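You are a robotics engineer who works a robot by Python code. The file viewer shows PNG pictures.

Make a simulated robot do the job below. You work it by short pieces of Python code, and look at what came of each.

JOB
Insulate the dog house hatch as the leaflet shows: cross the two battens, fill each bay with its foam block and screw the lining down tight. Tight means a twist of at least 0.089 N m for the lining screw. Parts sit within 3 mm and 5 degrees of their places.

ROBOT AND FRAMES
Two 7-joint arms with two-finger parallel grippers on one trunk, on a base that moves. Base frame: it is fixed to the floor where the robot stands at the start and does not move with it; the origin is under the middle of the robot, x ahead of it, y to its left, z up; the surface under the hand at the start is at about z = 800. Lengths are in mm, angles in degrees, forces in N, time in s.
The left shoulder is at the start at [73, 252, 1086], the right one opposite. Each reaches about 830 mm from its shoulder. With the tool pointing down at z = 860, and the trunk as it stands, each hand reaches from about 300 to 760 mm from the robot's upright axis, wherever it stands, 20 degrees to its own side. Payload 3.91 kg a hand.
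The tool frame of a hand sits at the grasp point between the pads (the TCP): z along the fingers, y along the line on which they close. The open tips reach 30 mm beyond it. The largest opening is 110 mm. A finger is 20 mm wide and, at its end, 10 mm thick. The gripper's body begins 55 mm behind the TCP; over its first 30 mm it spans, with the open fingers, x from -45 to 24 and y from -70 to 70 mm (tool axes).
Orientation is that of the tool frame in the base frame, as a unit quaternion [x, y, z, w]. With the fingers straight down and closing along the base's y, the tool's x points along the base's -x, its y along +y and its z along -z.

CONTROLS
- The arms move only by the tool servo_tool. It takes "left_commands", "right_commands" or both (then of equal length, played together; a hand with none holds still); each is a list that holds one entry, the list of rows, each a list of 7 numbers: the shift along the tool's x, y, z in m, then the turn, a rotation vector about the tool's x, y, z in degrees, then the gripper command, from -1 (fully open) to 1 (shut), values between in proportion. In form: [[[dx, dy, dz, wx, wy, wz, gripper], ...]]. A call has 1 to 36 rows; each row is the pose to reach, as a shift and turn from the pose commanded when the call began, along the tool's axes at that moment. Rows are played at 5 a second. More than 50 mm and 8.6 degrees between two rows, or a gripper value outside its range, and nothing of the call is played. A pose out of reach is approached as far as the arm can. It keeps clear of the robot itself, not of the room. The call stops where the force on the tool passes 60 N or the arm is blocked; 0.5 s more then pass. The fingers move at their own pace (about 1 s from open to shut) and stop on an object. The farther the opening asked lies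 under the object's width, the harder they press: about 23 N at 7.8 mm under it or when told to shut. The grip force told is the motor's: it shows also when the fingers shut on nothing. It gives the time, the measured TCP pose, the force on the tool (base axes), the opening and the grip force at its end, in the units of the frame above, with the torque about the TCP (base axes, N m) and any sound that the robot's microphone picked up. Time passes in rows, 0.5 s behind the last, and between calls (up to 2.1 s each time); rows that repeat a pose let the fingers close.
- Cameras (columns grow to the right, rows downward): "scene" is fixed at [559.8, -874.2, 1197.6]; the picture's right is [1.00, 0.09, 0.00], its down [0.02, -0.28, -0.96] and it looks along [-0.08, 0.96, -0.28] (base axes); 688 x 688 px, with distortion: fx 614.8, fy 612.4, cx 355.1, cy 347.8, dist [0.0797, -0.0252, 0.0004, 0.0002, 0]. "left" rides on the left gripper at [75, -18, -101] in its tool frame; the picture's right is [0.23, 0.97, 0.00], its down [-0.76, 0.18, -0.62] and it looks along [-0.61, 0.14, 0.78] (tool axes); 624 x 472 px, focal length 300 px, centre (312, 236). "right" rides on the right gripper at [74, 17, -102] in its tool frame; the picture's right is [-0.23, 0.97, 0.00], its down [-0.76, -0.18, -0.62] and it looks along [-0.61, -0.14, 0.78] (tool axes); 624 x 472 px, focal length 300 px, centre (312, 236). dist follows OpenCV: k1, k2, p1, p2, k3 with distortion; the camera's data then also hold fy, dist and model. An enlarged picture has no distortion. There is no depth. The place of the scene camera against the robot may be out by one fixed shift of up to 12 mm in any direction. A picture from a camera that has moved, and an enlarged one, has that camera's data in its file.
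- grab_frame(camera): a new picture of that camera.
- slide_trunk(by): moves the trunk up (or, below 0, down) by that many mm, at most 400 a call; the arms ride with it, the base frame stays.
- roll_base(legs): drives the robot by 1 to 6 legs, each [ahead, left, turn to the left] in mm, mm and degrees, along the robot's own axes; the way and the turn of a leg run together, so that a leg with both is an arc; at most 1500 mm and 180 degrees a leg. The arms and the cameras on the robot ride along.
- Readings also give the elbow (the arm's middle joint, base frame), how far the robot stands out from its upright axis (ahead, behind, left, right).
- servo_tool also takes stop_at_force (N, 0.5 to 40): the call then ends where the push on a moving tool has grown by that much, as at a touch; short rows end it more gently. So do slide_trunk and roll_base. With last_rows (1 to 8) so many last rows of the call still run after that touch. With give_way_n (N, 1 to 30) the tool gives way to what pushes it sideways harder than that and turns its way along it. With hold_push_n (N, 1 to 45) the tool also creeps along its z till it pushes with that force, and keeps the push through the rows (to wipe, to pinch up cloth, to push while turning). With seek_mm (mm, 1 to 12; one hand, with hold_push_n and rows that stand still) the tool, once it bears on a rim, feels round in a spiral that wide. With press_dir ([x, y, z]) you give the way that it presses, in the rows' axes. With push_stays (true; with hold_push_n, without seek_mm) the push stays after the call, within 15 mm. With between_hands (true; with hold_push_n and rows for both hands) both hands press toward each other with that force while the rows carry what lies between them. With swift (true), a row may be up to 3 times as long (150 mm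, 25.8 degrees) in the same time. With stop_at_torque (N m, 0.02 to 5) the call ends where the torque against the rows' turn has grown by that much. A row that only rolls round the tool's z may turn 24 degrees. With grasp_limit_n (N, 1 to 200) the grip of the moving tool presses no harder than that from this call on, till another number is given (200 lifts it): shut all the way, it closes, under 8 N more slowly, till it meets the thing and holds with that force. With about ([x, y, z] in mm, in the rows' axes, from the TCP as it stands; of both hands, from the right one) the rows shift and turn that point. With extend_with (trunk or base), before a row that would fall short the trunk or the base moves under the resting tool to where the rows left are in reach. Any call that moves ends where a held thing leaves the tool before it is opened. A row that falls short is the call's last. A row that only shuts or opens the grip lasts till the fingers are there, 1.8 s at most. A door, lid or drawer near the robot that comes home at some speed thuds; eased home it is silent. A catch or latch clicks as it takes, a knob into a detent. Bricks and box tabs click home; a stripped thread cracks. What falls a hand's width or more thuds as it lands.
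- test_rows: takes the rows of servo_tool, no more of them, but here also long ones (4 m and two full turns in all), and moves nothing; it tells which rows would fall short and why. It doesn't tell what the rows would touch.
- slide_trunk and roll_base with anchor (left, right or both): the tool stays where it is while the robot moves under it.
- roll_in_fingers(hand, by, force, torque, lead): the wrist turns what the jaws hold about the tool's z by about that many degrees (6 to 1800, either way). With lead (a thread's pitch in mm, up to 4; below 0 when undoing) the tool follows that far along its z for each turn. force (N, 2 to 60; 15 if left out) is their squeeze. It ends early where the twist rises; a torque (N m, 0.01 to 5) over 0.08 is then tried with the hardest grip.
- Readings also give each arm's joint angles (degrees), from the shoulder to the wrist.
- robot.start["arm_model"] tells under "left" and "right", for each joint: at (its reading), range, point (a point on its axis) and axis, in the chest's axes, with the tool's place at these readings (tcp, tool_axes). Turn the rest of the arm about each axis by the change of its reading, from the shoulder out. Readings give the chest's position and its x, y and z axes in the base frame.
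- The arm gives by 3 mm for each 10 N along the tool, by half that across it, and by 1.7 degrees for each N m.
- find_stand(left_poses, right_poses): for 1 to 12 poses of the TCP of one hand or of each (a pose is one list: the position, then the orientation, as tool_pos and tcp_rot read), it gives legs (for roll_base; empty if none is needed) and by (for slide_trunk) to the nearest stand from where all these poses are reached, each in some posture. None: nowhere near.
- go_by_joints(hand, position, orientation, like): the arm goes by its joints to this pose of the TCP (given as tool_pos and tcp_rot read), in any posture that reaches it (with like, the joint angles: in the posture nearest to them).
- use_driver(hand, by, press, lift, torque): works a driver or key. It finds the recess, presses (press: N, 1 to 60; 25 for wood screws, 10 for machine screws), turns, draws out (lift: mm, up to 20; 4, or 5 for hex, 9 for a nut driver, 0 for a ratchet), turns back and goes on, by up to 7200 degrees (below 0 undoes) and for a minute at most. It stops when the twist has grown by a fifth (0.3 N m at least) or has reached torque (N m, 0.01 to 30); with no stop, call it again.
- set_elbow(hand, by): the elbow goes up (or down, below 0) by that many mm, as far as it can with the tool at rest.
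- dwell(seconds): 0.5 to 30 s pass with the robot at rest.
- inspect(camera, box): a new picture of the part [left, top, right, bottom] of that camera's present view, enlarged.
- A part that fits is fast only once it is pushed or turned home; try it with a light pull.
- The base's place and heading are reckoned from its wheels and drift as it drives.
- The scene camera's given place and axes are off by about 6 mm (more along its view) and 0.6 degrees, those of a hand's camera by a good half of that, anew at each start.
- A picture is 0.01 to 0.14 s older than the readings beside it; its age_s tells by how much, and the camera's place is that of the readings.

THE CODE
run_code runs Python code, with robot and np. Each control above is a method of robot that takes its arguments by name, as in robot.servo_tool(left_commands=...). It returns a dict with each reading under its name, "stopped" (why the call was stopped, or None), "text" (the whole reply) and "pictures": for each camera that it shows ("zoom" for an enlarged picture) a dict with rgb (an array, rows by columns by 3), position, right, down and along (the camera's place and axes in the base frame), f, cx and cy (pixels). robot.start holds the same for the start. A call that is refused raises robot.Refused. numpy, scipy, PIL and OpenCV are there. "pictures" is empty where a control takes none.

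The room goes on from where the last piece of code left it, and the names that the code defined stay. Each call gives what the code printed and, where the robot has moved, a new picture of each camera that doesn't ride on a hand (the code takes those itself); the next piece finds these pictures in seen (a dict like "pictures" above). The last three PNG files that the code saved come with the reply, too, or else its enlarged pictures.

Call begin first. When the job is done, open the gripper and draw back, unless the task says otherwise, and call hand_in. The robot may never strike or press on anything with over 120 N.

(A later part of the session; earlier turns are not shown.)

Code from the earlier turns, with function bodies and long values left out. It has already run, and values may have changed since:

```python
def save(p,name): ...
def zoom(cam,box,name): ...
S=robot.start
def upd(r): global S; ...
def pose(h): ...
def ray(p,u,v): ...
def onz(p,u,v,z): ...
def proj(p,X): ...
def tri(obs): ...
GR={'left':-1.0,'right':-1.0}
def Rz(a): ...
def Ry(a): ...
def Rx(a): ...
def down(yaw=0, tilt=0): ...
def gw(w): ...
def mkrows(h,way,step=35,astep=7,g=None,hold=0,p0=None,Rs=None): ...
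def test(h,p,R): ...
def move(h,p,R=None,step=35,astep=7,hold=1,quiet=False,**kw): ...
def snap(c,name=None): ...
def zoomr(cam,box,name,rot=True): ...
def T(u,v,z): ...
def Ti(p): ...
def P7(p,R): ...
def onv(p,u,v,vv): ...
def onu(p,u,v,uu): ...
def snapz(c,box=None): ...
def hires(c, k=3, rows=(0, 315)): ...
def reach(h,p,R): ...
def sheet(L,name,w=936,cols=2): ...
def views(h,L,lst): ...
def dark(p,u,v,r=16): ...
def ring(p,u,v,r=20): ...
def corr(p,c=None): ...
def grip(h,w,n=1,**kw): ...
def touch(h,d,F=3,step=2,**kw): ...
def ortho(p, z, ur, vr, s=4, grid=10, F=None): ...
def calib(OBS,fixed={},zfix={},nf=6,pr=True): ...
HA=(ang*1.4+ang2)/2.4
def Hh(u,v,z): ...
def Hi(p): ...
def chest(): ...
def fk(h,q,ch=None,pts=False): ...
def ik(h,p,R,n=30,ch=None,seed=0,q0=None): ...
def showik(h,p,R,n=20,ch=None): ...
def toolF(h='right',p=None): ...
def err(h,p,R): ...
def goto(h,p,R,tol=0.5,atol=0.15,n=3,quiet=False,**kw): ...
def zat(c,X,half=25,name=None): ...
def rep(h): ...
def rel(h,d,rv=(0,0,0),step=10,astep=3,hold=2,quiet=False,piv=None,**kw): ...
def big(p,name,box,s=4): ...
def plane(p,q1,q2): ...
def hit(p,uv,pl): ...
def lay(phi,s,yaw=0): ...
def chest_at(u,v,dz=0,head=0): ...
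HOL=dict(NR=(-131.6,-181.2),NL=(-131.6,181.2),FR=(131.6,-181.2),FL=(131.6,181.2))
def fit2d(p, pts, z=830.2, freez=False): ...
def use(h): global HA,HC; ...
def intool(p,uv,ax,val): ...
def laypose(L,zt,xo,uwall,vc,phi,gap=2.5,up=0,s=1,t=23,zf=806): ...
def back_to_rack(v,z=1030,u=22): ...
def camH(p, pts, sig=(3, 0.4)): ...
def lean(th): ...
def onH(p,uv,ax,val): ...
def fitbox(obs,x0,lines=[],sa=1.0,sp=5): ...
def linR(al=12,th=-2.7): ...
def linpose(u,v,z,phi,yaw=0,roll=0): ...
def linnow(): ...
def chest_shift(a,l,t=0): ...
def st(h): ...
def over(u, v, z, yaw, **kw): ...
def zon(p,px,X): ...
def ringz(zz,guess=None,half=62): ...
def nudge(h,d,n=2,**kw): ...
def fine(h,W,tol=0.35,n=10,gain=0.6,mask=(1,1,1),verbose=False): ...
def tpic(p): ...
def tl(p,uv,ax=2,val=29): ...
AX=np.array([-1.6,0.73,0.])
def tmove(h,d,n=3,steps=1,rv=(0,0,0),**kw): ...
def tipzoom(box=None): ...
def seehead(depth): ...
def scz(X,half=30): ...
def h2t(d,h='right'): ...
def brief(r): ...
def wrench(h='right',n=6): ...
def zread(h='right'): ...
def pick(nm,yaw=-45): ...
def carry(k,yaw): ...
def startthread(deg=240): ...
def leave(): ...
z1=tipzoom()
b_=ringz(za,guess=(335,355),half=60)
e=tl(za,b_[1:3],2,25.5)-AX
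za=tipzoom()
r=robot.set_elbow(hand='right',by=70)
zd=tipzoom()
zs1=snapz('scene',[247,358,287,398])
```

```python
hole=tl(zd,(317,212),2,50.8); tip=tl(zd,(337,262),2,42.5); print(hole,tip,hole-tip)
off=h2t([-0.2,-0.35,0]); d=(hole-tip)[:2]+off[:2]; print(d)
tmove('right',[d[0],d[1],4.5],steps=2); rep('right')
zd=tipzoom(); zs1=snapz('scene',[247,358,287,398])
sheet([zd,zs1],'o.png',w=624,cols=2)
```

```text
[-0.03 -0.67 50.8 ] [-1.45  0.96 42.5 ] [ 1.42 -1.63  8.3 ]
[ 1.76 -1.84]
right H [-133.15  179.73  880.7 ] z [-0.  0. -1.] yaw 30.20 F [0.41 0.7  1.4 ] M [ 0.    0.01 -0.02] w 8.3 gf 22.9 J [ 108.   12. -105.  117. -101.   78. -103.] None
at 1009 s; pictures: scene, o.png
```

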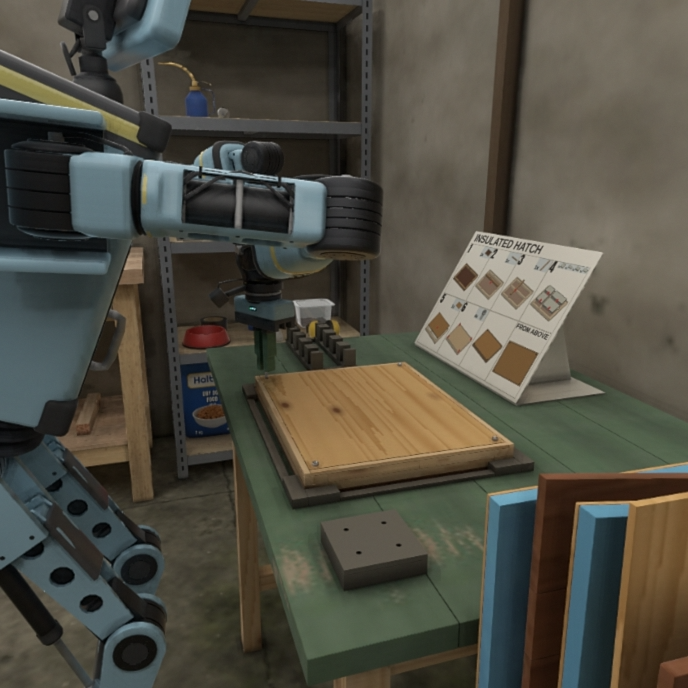

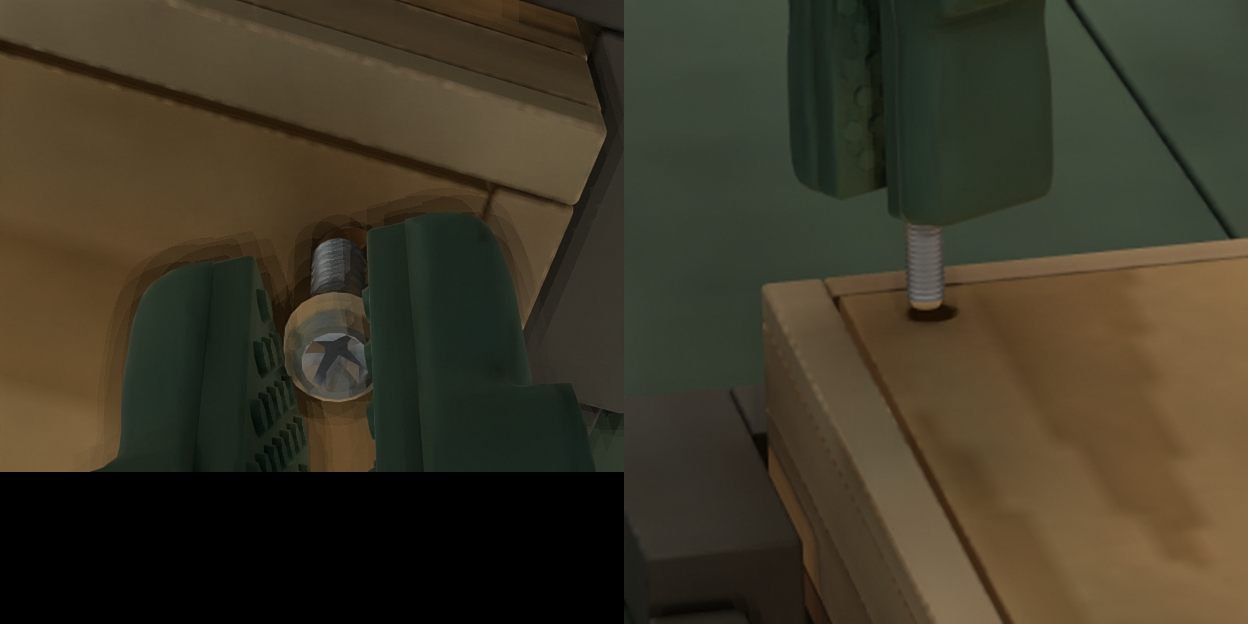

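```python
tmove('right',[-0.8,0.3,0],n=2)
z0=tipzoom(); zs0=snapz('scene',[247,358,287,398])
r=tmove('right',[0,0,10],steps=20,n=2,stop_at_force=3); rep('right')
zd=tipzoom(); zs1=snapz('scene',[247,358,287,398])
sheet([z0,zs0,zd,zs1],'o.png',w=624,cols=2)
```

```text
>> stopped in row 21 (right hand): the force on the tool changed by as much as was asked; the commanded pose now lies on the row's line, as far along as the tool got
right H [-132.35  180.58  873.2 ] z [-0.  0. -1.] yaw 30.20 F [-0.22 -0.01  1.1 ] M [-0.02  0.01  0.02] w 8.3 gf 22.6 J [ 107.   12. -106.  116. -102.   78. -103.] stopped in row 21 (right hand): the force on the tool changed by as much as was asked; the commanded pose now lies on the row's line, as far along as the tool got
at 1014 s; pictures: scene, o.png
```

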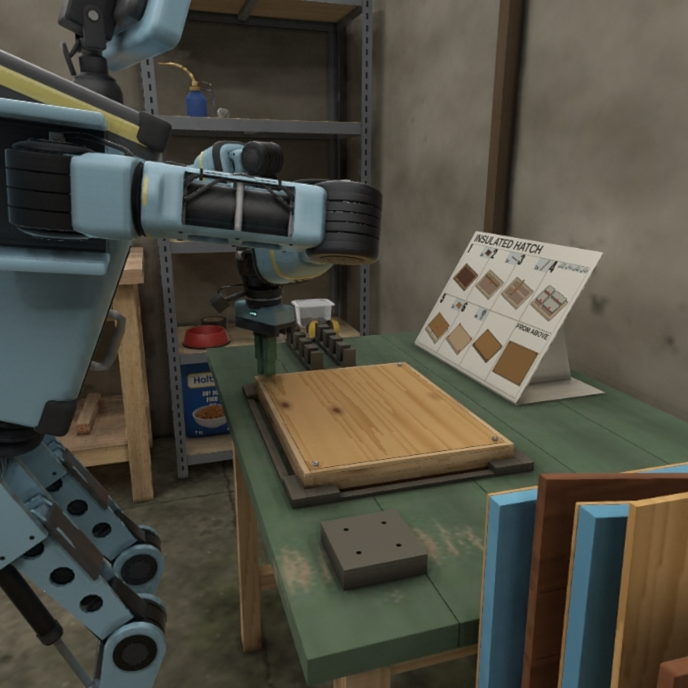

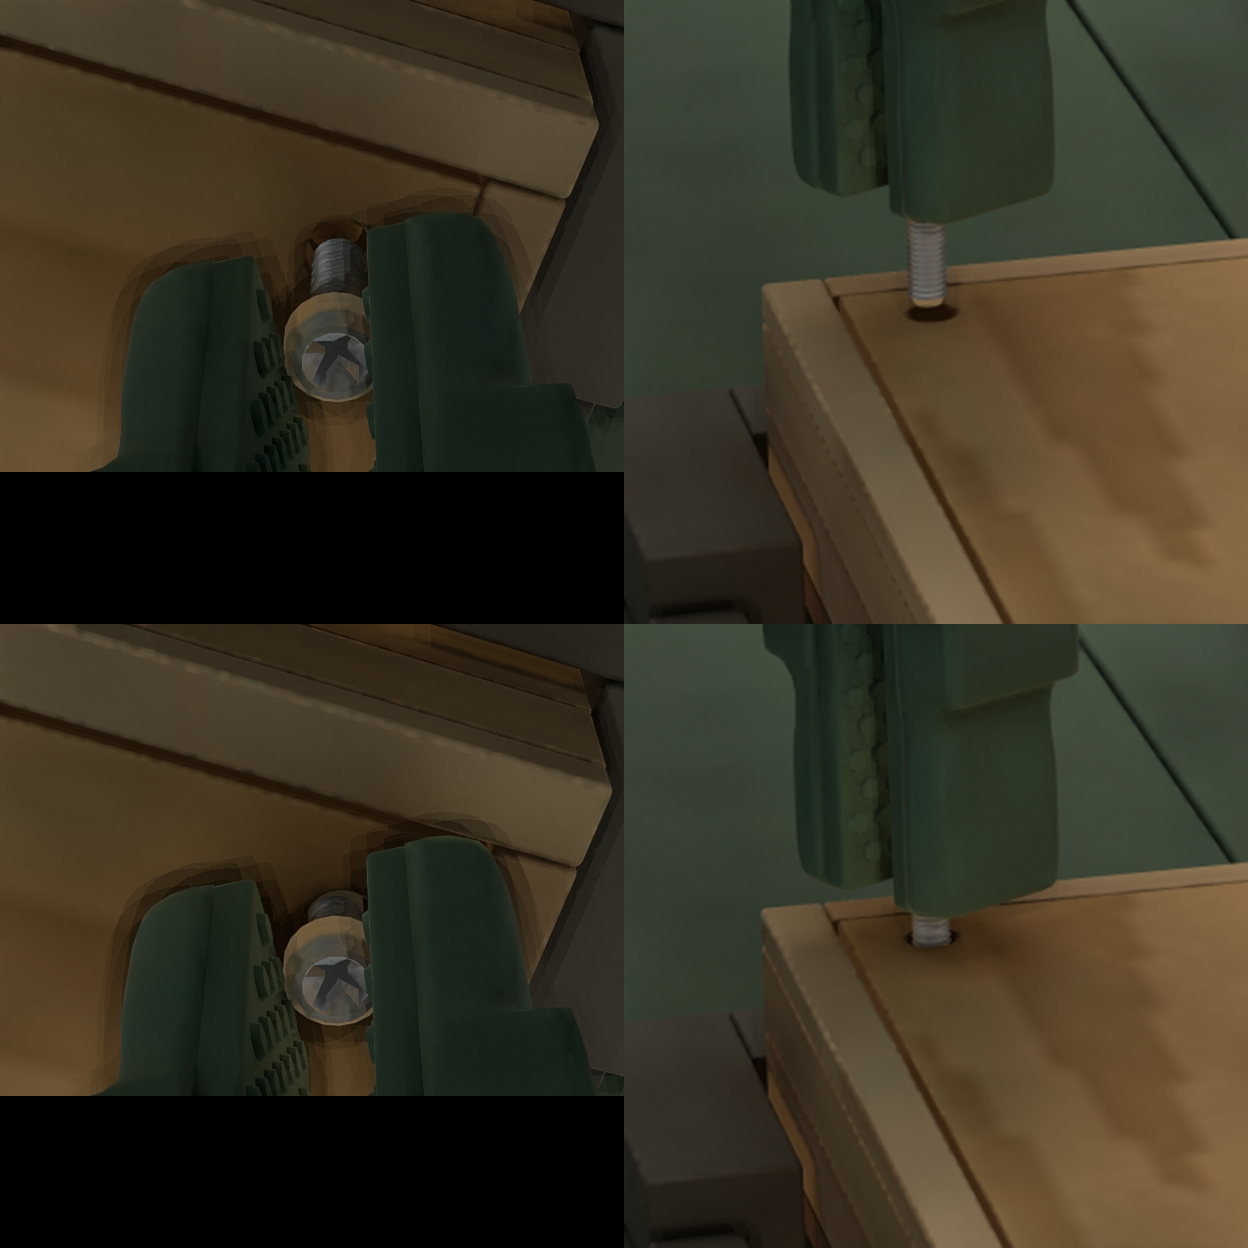

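```python
r=startthread(240)
z1=tipzoom()
grip('right',18,n=2)
tmove('right',[0,0,-2.0],n=1)
tmove('right',[0,0,0],rv=(0,0,-160),steps=8,n=2); rep('right')
za=tipzoom(); b_=ringz(za,guess=(335,355),half=60); e=tl(za,b_[1:3],2,25.5)-AX; print(b_,e)
zs1=snapz('scene',[247,358,287,398])
sheet([z1,za,zs1],'o.png',w=624,cols=3)
```

```text
None
right H [-133.16  180.71  870.7 ] z [ 0.  0. -1.] yaw 149.72 F [ 0.73 -0.32  6.  ] M [-0.03  0.01 -0.03] w 8.3 gf 23.1 J [  80.   13.  -81.  116. -119.  104.  127.] None
[-0.27, 0.44, 3.19]
right H [-133.3   180.66  870.7 ] z [ 0.  0. -1.] yaw 149.72 F [-0.34 -0.29  0.7 ] M [ 0.03 -0.03 -0.01] w 17.7 gf 0.1 J [  80.   13.  -81.  116. -119.  104.  127.] None
right H [-132.81  180.02  871.1 ] z [ 0. -0. -1.] yaw -49.52 F [ 0.03 -0.45 -0.7 ] M [0.   0.   0.01] w 17.7 gf 0.1 J [ 102.   13. -101.  116. -105.   83.  -24.] None
(np.float32(18.357477), np.int64(350), np.int64(362), 42) [-0.72  1.17 25.5 ]
at 1022 s; pictures: scene, o.png
```

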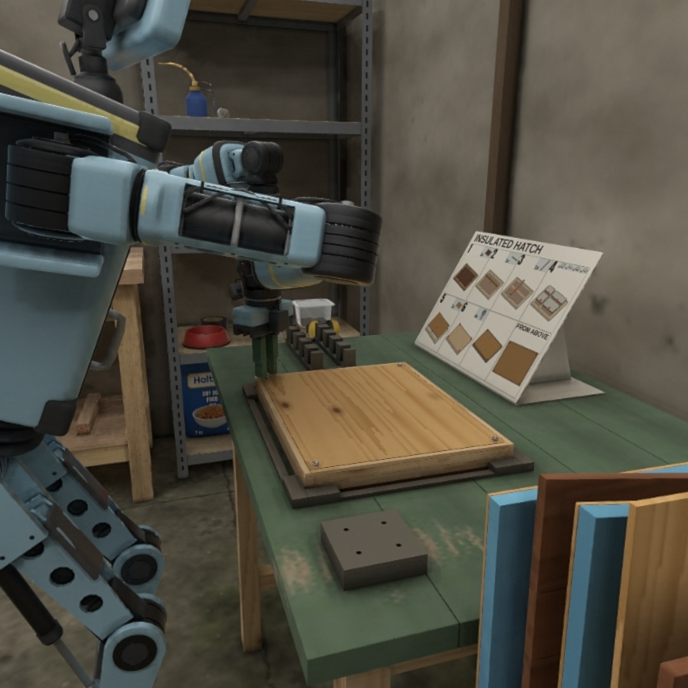

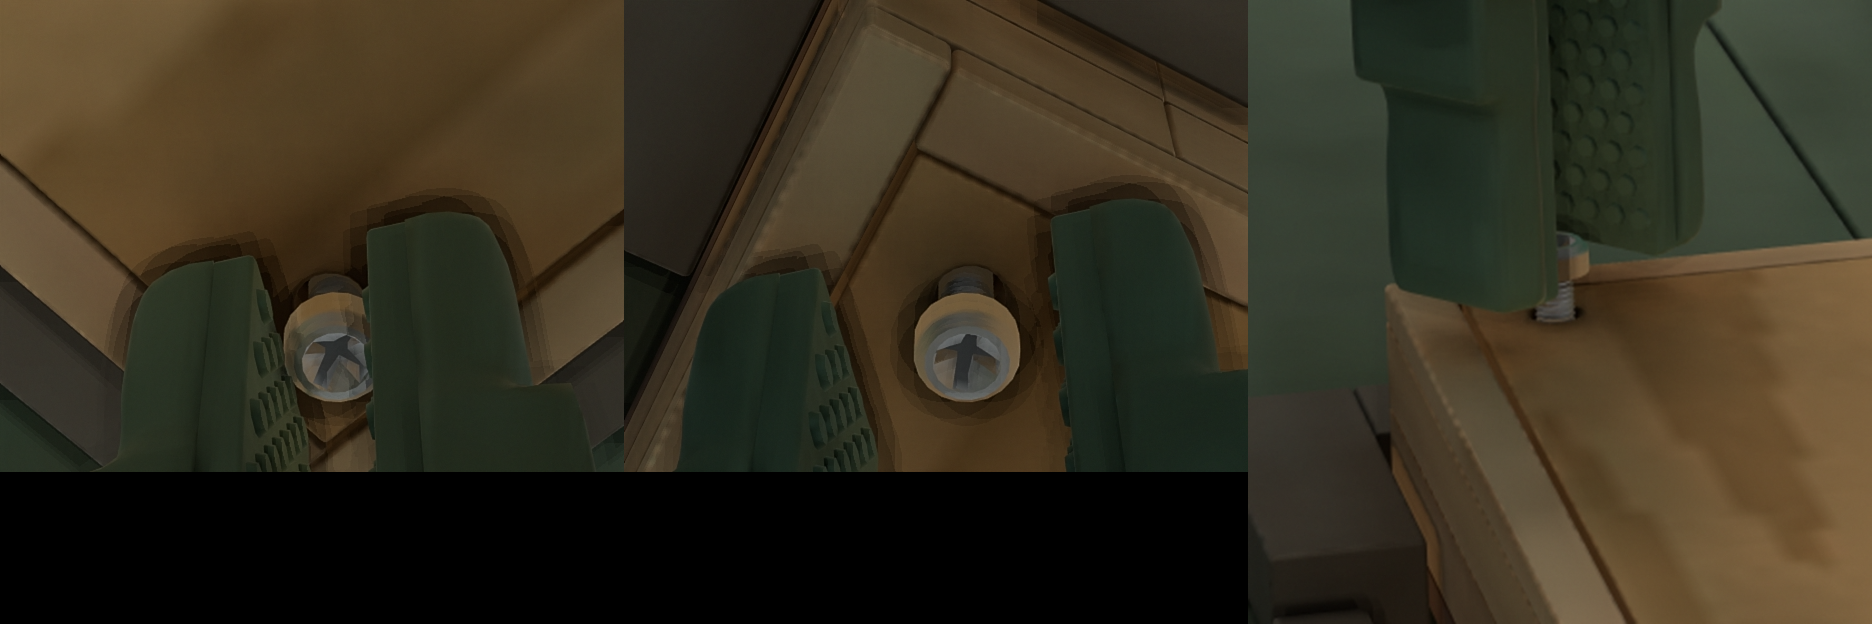

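```python
tmove('right',[-0.5,0.5,-0.6],n=1)
tmove('right',[0,0,0],rv=(0,0,-55),steps=3,n=2)
za=tipzoom(); b_=ringz(za,guess=(335,355),half=30); e=tl(za,b_[1:3],2,26)-AX; print(b_,e)
r=robot.roll_in_fingers(hand='right',by=1260,lead=1.3,force=15); upd(r); brief(r); rep('right')
GR['right']=gw(S['right_width'])
zs1=snapz('scene',[247,358,287,398]); zb=tipzoom()
sheet([za,zs1,zb],'o.png',w=624,cols=3)
```

```text
(np.float32(17.427309), np.int64(346), np.int64(351), 42) [ 0.13  1.01 26.  ]
['t: 1086.3', 'right_tool_pos: [318.8, 180.3, 867.2]', 'right_tcp_rot: [0.972, 0.234, -0.003, -0.004]', 'right_wrist_force: [0.0, 0.9, 0.2]', 'right_mean force: [-0.13, 0.2, 0.18]', 'right_moment: [0.01, 0.02, 0.01]', 'right_width: 14.8', 'right_finger_force: 0.1', 'right_joint angles: [77.4, 13.3, -78.9, 115.6, -120.8, 104.9, 91.6]', 'right_elbow: [436.9, -97.5, 989.3]', 'fingers rolled: 1260.0', 'strokes: 8']
right H [-131.51  180.    867.2 ] z [-0.    0.01 -1.  ] yaw -176.21 F [0.36 0.83 0.2 ] M [0.02 0.01 0.01] w 14.8 gf 0.1 J [  77.   13.  -79.  116. -121.  105.   92.] None
at 1086 s; pictures: scene, o.png
```

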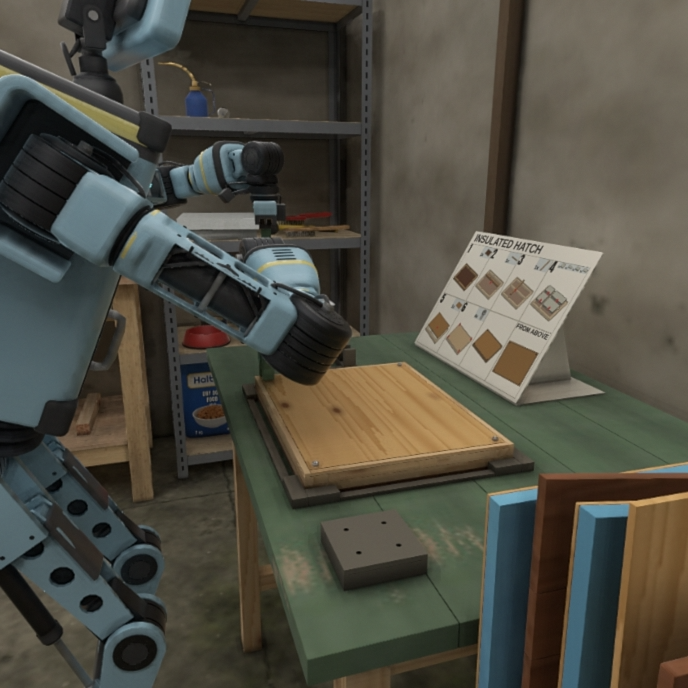

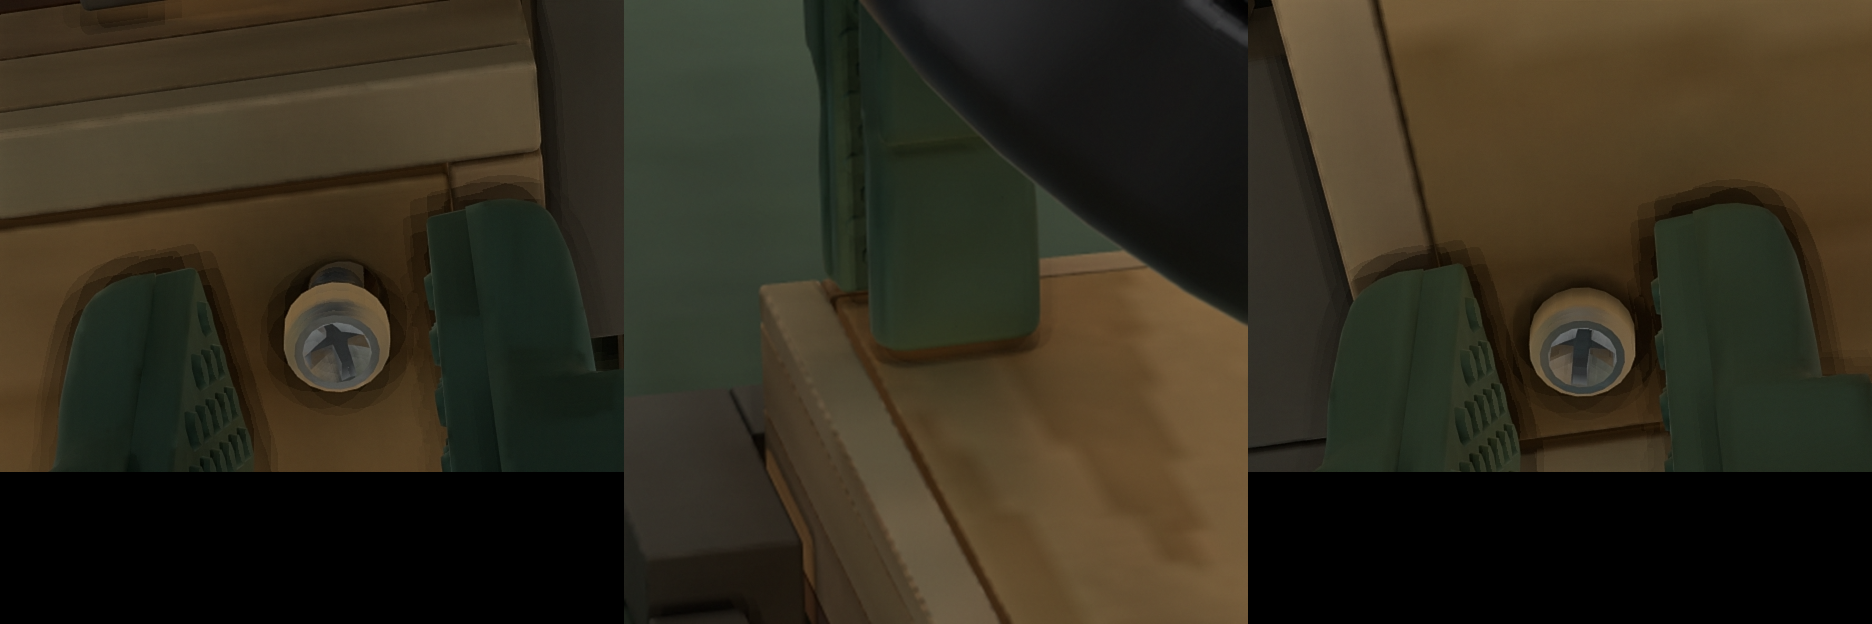

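```python
leave()
r=robot.set_elbow(hand='right',by=60); upd(r); print(S['right_elbow'])
move('right',Hh(-20,0,1000),down(HA+0))
zs=[snapz('scene',b) for b in ([247,358,287,398],[378,345,418,385],[298,445,338,485],[476,416,516,456])]
sheet(zs,'o.png',w=500,cols=2)
print(reach('right',Hh(170,-300,1040),down(HA-30,0)))
```

```text
right H [-131.55  179.91  867.1 ] z [-0.    0.01 -1.  ] yaw -176.21 F [-0.46  0.2   0.  ] M [ 0.01 -0.   -0.01] w 23.5 gf 0.0 J [  77.   13.  -79.  116. -121.  105.   92.] None
right H [-133.35  178.51  911.  ] z [-0.01  0.01 -1.  ] yaw 12.24 F [-0.63  0.05  0.5 ] M [0. 0. 0.] w 23.5 gf 0.1 J [ 107.   13.  -99.  118. -100.   83.  -86.] None
[488.9, -61.3, 1198.0]
right H [ -19.51    1.6  1002.2 ] z [-0.  0. -1.] yaw 0.03 F [-0.04 -0.09 -0.6 ] M [-0.04 -0.04 -0.04] w 23.5 gf 0.1 J [ 130.   42. -107.  116.  -81.   80. -108.] None
(True, 'every row is in reach')
at 1093 s; pictures: scene, o.png
```

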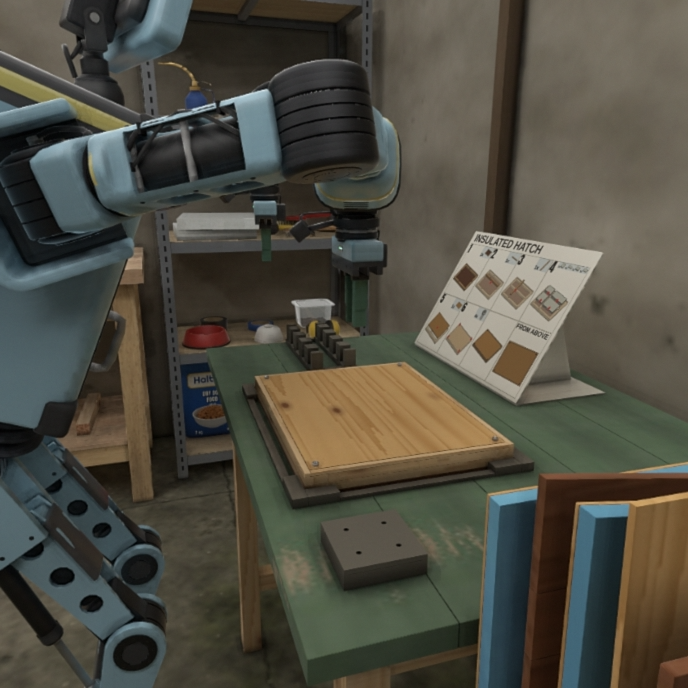

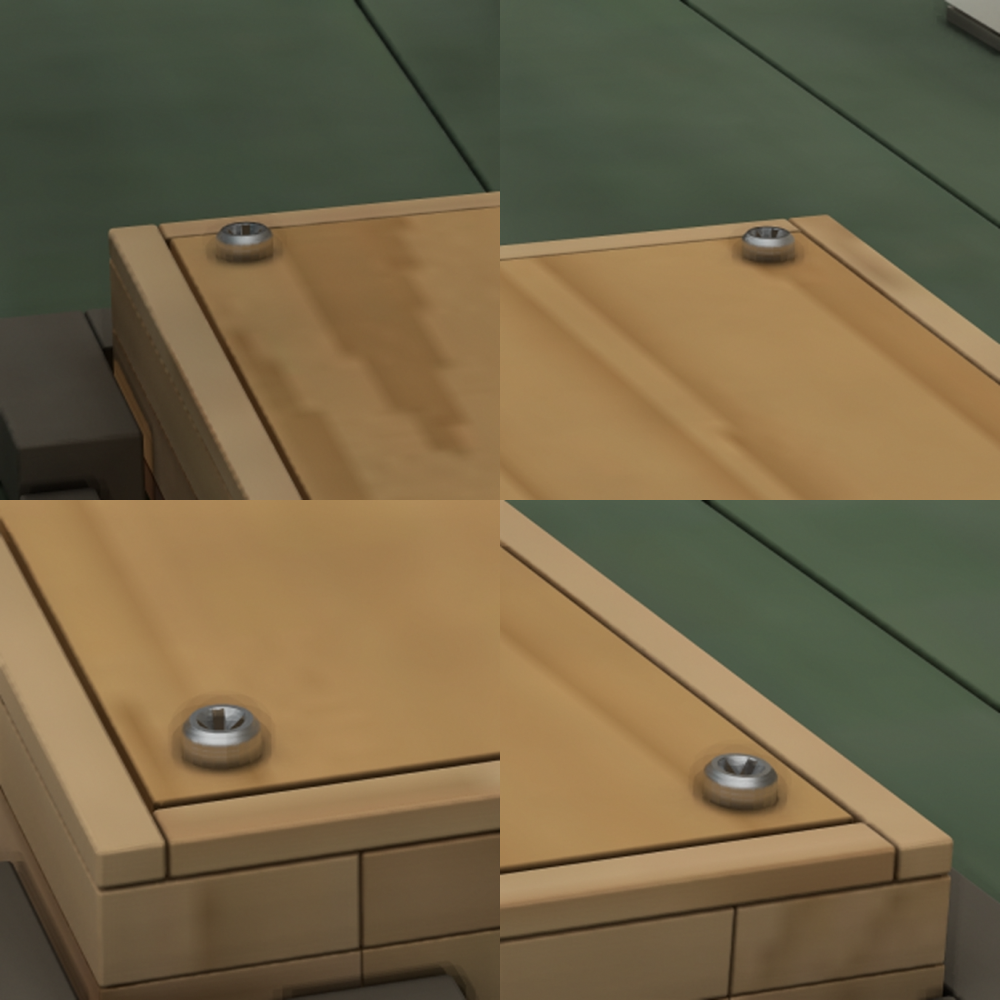

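```python
move('right',Hh(130,-260,1030),down(HA-25,0))
ok,t_=reach('right',Hh(230,-310,1030),down(HA-25,-20)); print(ok,t_)
print(down(HA-25,-20)[:,2],down(HA-25,20)[:,2])
d1=hires('right'); save(d1,'d1.png')
```

```text
right H [ 132.17 -261.93 1030.2 ] z [ 0. -0. -1.] yaw -25.23 F [-0.55  0.24  1.3 ] M [-0.04  0.01  0.01] w 23.5 gf 0.1 J [ 127.   51. -108.   67.  -79.   88. -139.] None
True every row is in reach
[ 0.34 -0.01 -0.94] [-0.34  0.01 -0.94]
at 1096 s; pictures: scene, d1.png
```

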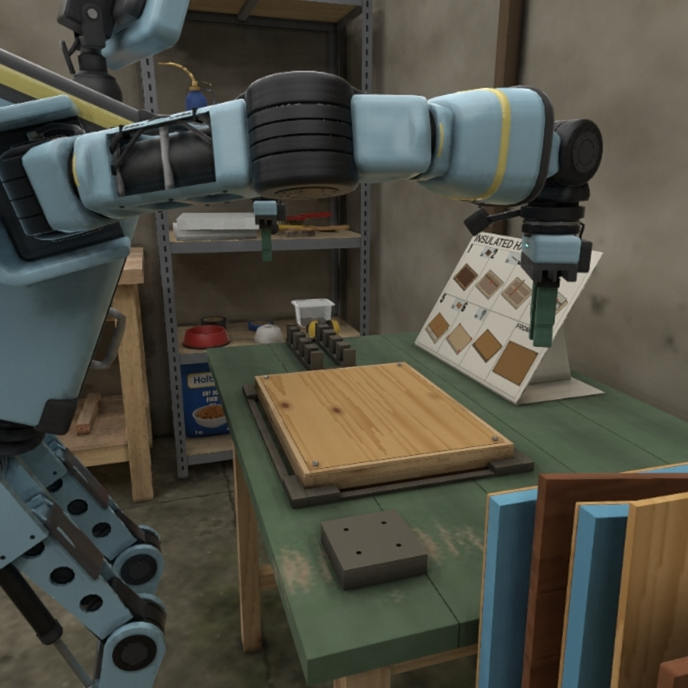

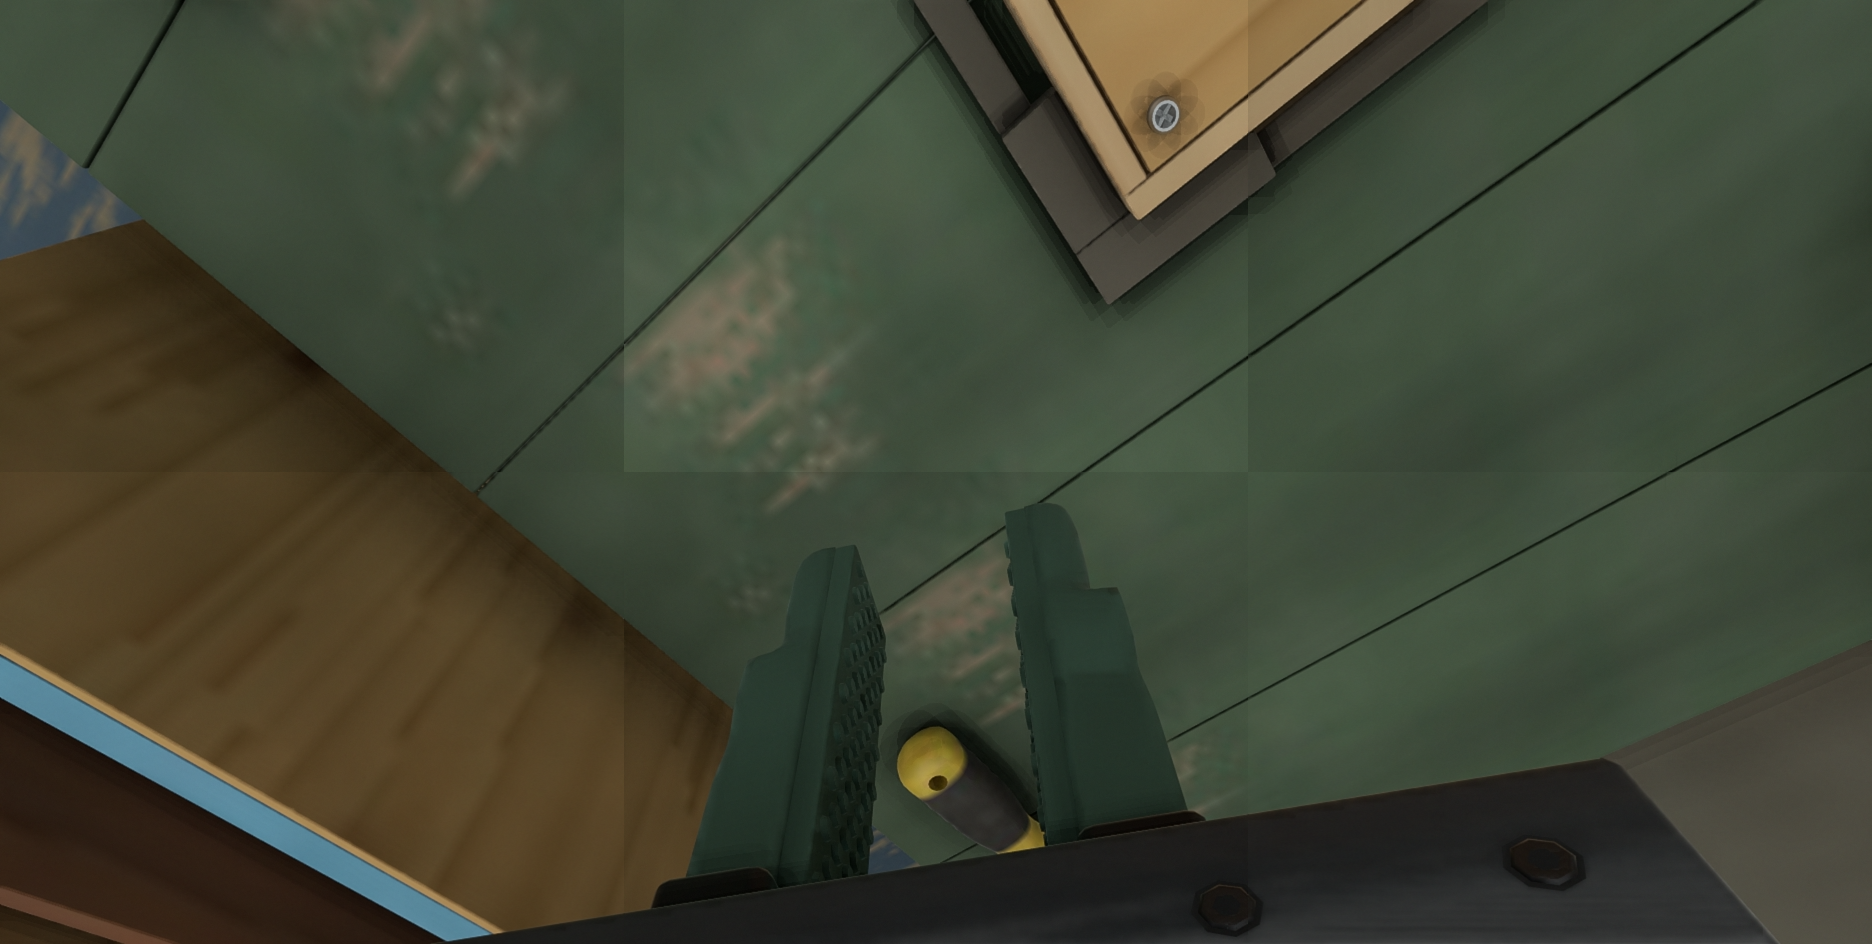

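```python
grip('right',110,n=1)
move('right',Hh(230,-310,1040),down(HA-25,-22),hold=2)
d2=hires('right'); save(d2,'d2.png')
ok,t_=reach('right',Hh(260,-200,1020),down(HA-50,-25)); print(ok,t_)
if ok:
    move('right',Hh(260,-200,1020),down(HA-50,-25),hold=2)
    d3=hires('right'); save(d3,'d3.png')
```

```text
right H [ 131.93 -261.72 1030.1 ] z [ 0. -0. -1.] yaw -25.23 F [0.2  0.46 0.  ] M [0.03 0.02 0.01] w 109.2 gf 0.1 J [ 127.   51. -108.   67.  -79.   88. -139.] None
right H [ 227.98 -310.23 1041.  ] z [ 0.34 -0.16 -0.93] yaw -24.84 F [-0.63  0.82  0.2 ] M [-0.   -0.01  0.02] w 109.2 gf 0.1 J [ 124.   44. -106.   52.  -90.   70. -146.] None
True every row is in reach
right H [ 259.37 -199.09 1019.7 ] z [ 0.27 -0.33 -0.91] yaw -50.03 F [ 0.12  1.04 -0.2 ] M [ 0.02 -0.01  0.01] w 109.2 gf 0.0 J [ 124.   27. -114.   46.  -94.   74. -108.] None
at 1100 s; pictures: scene, d2.png, d3.png
```

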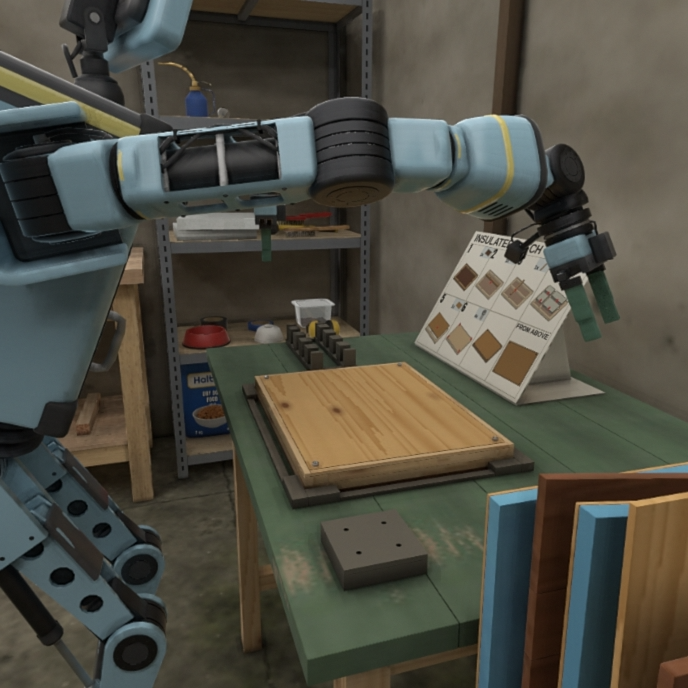

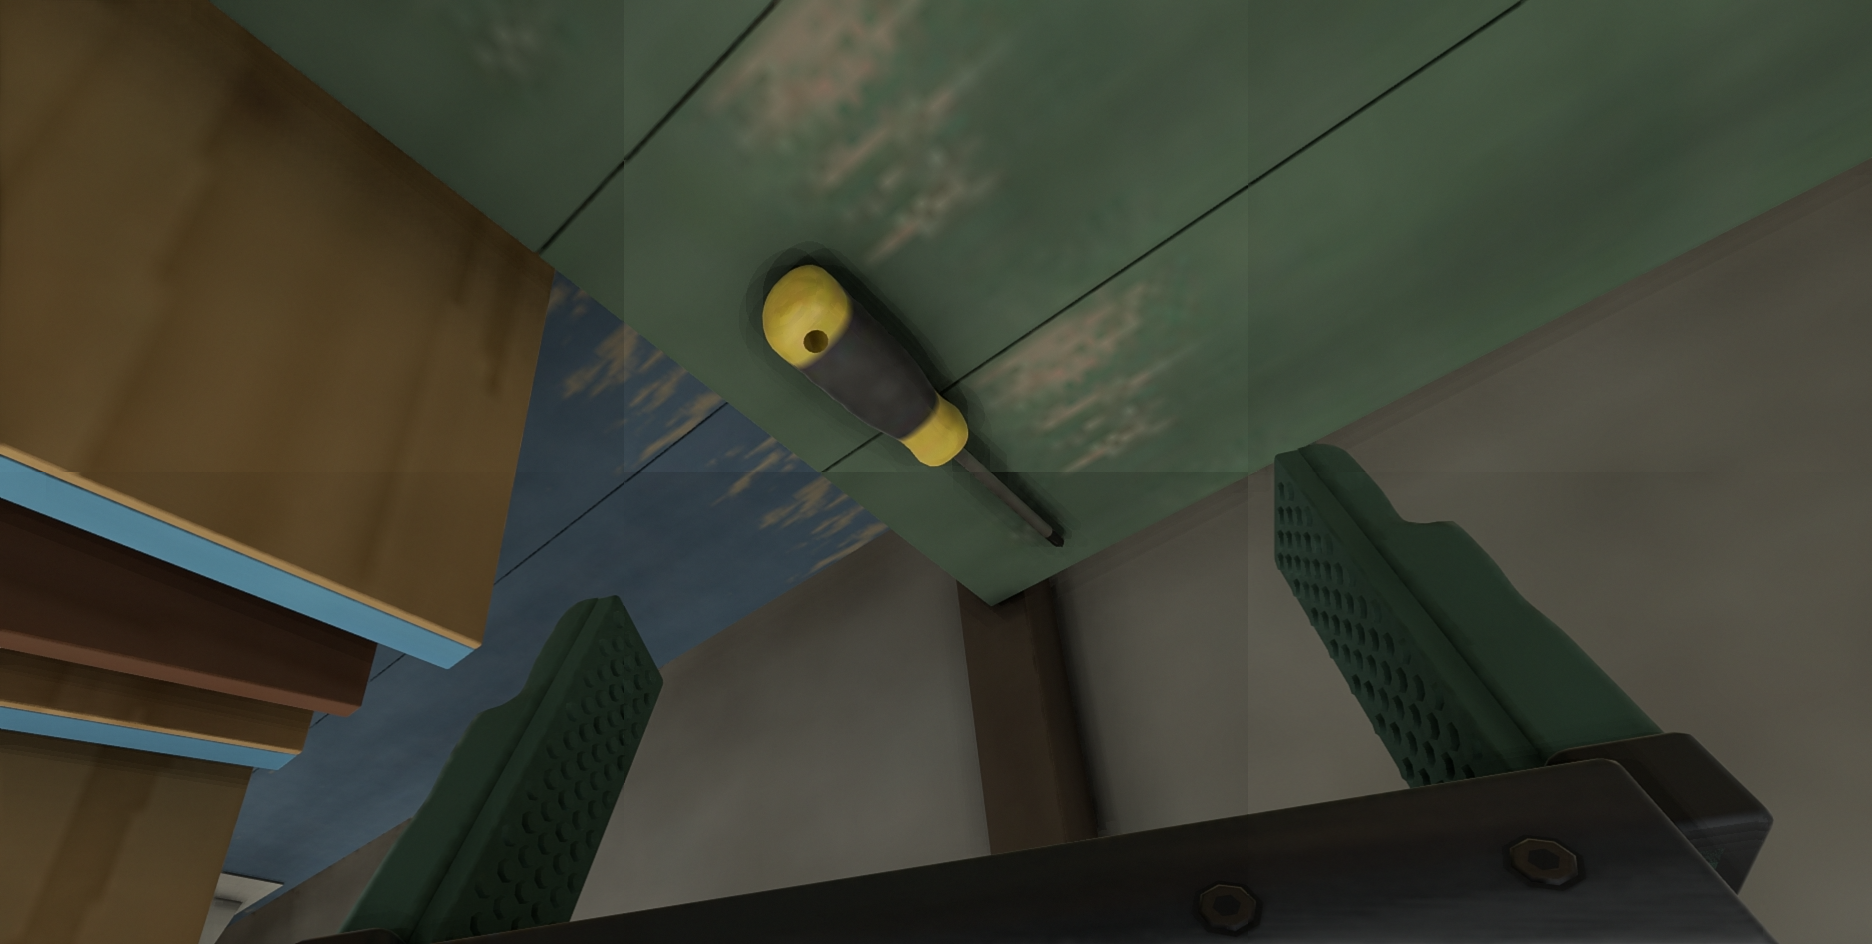

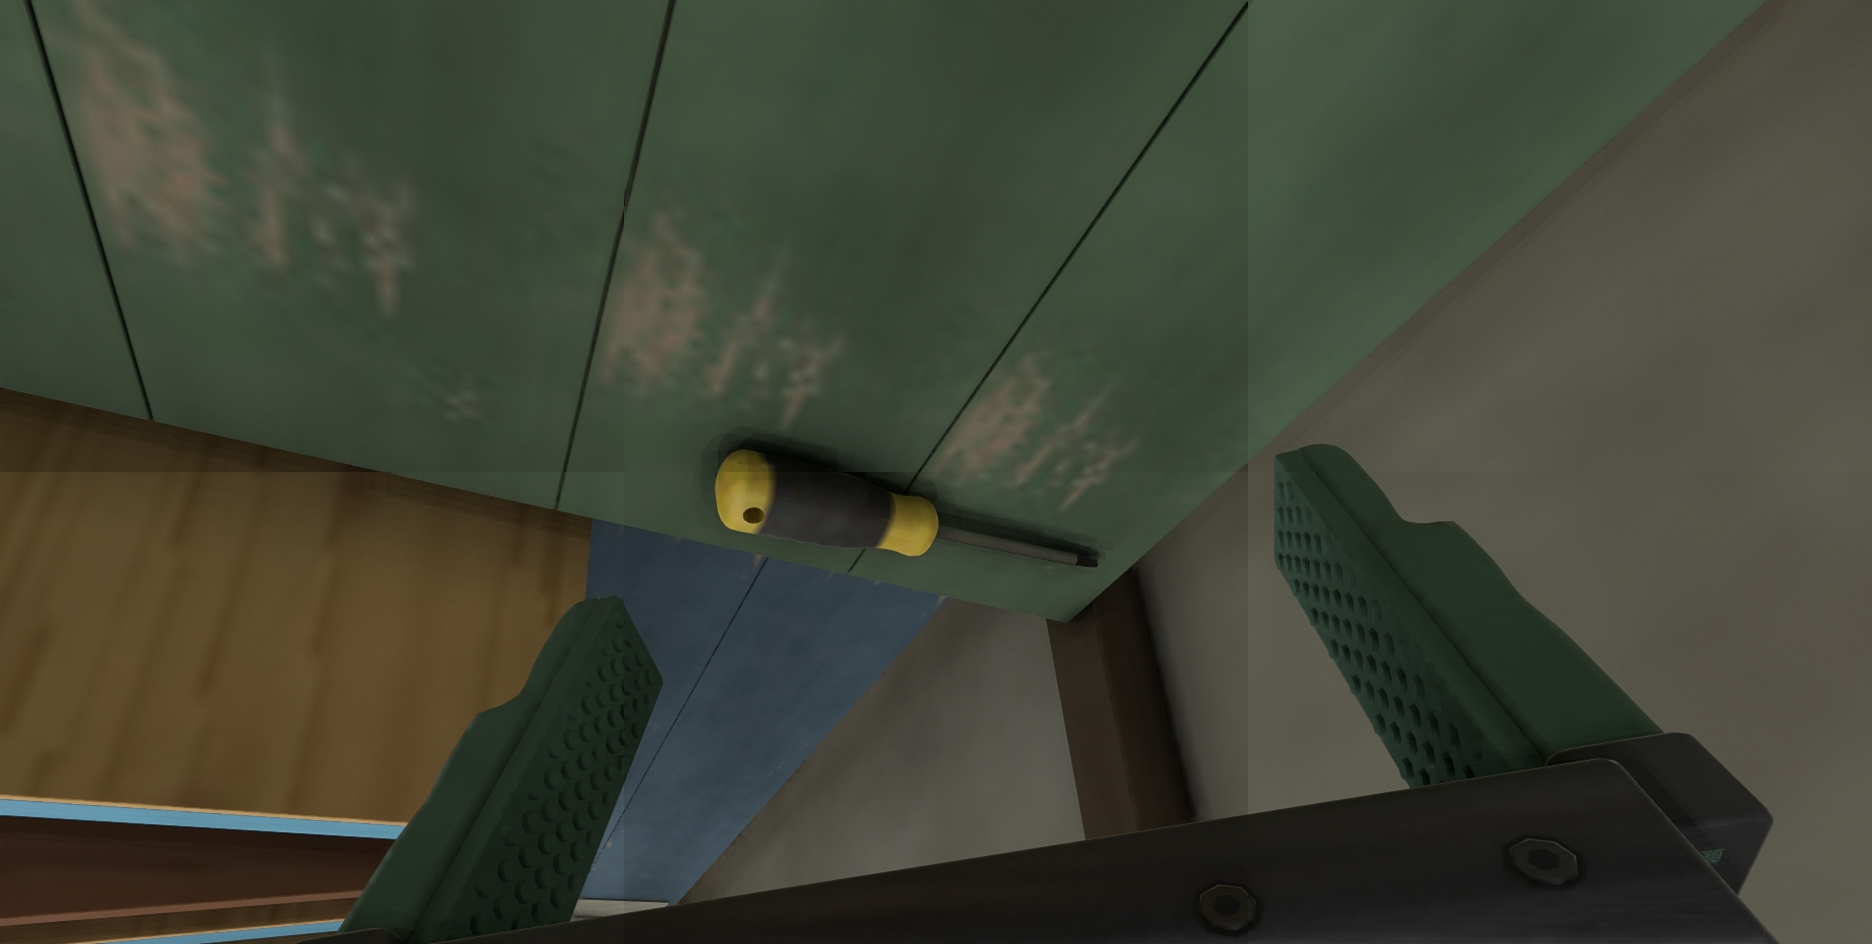

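```python
c2,c3,c1=corr(d2),corr(d3),corr(d1)
def T2(a,b):
    o=tri([(c2,a),(c3,b)]) if False else None
try:
    for nm,a,b in [('hang hole',(816,341),(753,515)),('tip',(1062,544),(1097,563)),('table corner',(993,606),(1069,623))]:
        X=tri([(c2,*a),(c3,*b)]); print(nm,X, Hi(X[0]) if isinstance(X,tuple) else Hi(X))
except Exception as ex:
    print(ex)
    for nm,a,b in [('hang hole',(816,341),(753,515)),('tip',(1062,544),(1097,563)),('table corner',(993,606),(1069,623))]:
        X=tri([(c2,a),(c3,b)]); print(nm,X, Hi(X[0]) if isinstance(X,tuple) else Hi(X))
for nm,c_,px,z in [('butt',c2,(779,281),816),('butt',c3,(717,487),816),('shaft root',c2,(953,452),812),('shaft root',c3,(930,530),812),('sideL',c2,(850,300),816),('sideR',c2,(790,362),816),('edge',c2,(556,270),800),('edge',c2,(822,471),800),('edge',c3,(0,388),800),('edge',c3,(848,572),800),('far edge',c3,(1765,0),800)]:
    print(nm,Hi(onz(c_,*px,z)))
for vv in (-455,-460,-470):
    print('board top corner',onH(c2,(483,646),1,vv),'edge',onH(c2,(556,270),1,vv),onH(c3,(593,521),1,vv),'top',onH(c2,(0,444),1,vv),onH(c3,(0,795),1,vv),onH(c3,(406,822),1,vv))
```

```text
hang hole (array([ 933.48, -176.73,  834.05]), [0.21, 0.21]) [ 291.97 -390.93  834.05]
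tip (array([1109.7 , -106.04,  805.65]), [0.05, 0.05]) [ 481.77 -395.66  805.65]
table corner (array([1156.79, -151.76,  800.79]), [0.13, 0.13]) [ 506.96 -456.27  800.79]
butt [ 275.84 -392.88  816.  ]
butt [ 278.55 -399.42  816.  ]
shaft root [ 386.07 -396.94  812.  ]
shaft root [ 380.87 -396.41  812.  ]
sideL [ 297.89 -378.97  816.  ]
sideR [ 302.48 -414.48  816.  ]
edge [ 228.06 -457.98  800.  ]
edge [ 363.94 -455.8   800.  ]
edge [  30.23 -460.01  800.  ]
edge [ 363.84 -456.2   800.  ]
far edge [509.11 -99.21 800.  ]
board top corner [ 228.02 -455.    966.58] edge [ 226.77 -455.    804.42] [ 235.91 -455.    804.62] top [ 132.28 -455.    966.78] [  76.36 -455.    957.63] [ 184.15 -455.    956.79]
board top corner [ 230.22 -460.    963.07] edge [ 228.94 -460.    797.  ] [ 236.39 -460.    800.64] top [ 132.17 -460.    963.27] [  74.6  -460.    955.83] [ 183.9  -460.    954.97]
board top corner [ 234.62 -470.    956.04] edge [ 233.28 -470.    782.15] [ 237.37 -470.    792.7 ] top [ 131.95 -470.    956.26] [  71.06 -470.    952.21] [ 183.41 -470.    951.33]
at 1100 s; pictures: none, as the robot has not moved
```

```python
DRV0=dict(butt=(276,-396),tip=(482,-395.7))
move('right',Hh(100,-100,1060),down(HA-10))
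move('right',Hh(-100,-20,1080),down(HA-10))
x,y,hd=S['robot x, y, heading']; o_=Hi(np.array([x,y,0])); print(o_,hd-HA,Hi(np.array(S['right_elbow'])))
def stand_ch(u,v,head):
    x,y,hd=S['robot x, y, heading']; d_=Rz(-hd)@(Hh(u,v,0)-np.array([x,y,0.]))
    return chest_shift(d_[0],d_[1],HA+head-hd),(d_[0],d_[1],HA+head-hd)
def tst(h,p,R,ch,q0,nm=''):
    sol=ik(h,p,R,n=1,ch=ch,q0=np.array(q0,float))
    if sol:
        q=sol[0]; o=fk(h,q,ch,True); print('  ',nm,np.round(q),'elbow',np.round(Hi(o[2][3])),'wrist',np.round(Hi(o[2][5])))
        return q
    print('  ',nm,None)
qr=S['right_joint angles']; ql=S['left_joint angles']
for sd in [(-430,-150,30),(-420,-130,30)]:
    ch,leg=stand_ch(*sd); print(sd,np.round(leg))
    for z in (832,950): tst('right',Hh(350,-396,z),down(HA),ch,qr,'pick')
ch,leg=stand_ch(-455,-140,0)
for k,(u,v) in HOL.items(): tst('left',Hh(u,v,1020),down(HA+(10 if k!='FL' else 30)),ch,ql,k)
def Rside(az):
    z=Rz(HA+az)@np.array([1.,0,0]); x=np.array([0,0,1.]); return np.c_[x,np.cross(z,x),z]
for az in (60,90):
    for P in [(-20,-80,1000),(0,-50,1020)]:
        tst('right',Hh(*P),Rside(az),ch,[90,60,-90,90,0,60,-30],f'hand {az} {P}')
tst('left',Hh(-20,-65,1050),down(HA-90),ch,ql,'left top')
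```

```text
right H [ 100.33 -100.38 1059.3 ] z [-0.  0. -1.] yaw -9.84 F [-0.37  0.16 -0.2 ] M [ 0.01 -0.    0.  ] w 109.2 gf 0.0 J [ 131.   43. -106.   86.  -76.   88. -129.] None
right H [ -98.34  -21.2  1079.8 ] z [-0.   -0.01 -1.  ] yaw -9.96 F [ 0.41 -0.07  0.3 ] M [ 0.02  0.02 -0.01] w 109.2 gf 0.0 J [ 142.   50. -102.  130.  -70.   87.  -92.] None
[-458.57  173.13    0.  ] 0.9149966952338282 [-189.26 -313.9  1276.6 ]
(-430, -150, 30) [  23. -324.   29.]
   pick [  94.   51.  -85.   36.  -89.   75. -166.] elbow [  55. -441. 1101.] wrist [ 350. -396. 1022.]
   pick [ 110.   57.  -91.   48.  -89.   86. -160.] elbow [  52. -473. 1160.] wrist [ 350. -396. 1140.]
(-420, -130, 30) [  34. -304.   29.]
   pick [  93.   55.  -84.   41.  -89.   75. -164.] elbow [  56. -446. 1103.] wrist [ 350. -396. 1022.]
   pick [ 109.   61.  -90.   52.  -89.   86. -160.] elbow [  52. -474. 1160.] wrist [ 350. -396. 1140.]
   NR [126.   7. -94. 114. 101. -82. 116.] elbow [ -76.  120. 1245.] wrist [-132. -181. 1210.]
   NL [112.  79. -81. 139.  96. -96.  70.] elbow [-311.  430. 1176.] wrist [-132.  181. 1210.]
   FR [118.  -5. -92.  49.  95. -91.  64.] elbow [ -74.   49. 1200.] wrist [ 132. -181. 1210.]
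   FL [115.  44. -87.  77.  91. -95.  62.] elbow [-143.  320. 1185.] wrist [ 132.  181. 1210.]
   hand 60 (-20, -80, 1000) [ 78.  33. -86. 121. -29. -27. -94.] elbow [-158. -550. 1006.] wrist [-115. -244. 1000.]
   hand 60 (0, -50, 1020) [ 84.  27. -87. 116. -24. -28. -95.] elbow [-132. -521. 1023.] wrist [ -95. -214. 1020.]
   hand 90 (-20, -80, 1000) [ 71.  30. -67. 105. -50.  26. -73.] elbow [-171. -538.  978.] wrist [ -20. -270. 1000.]
   hand 90 (0, -50, 1020) [ 76.  25. -69. 100. -51.  25. -70.] elbow [-146. -510.  992.] wrist [   0. -240. 1020.]
   left top [127.  27. -95. 108. 102. -88. -10.] elbow [-100.  233. 1245.] wrist [ -20.  -65. 1240.]
at 1104 s; pictures: scene
```

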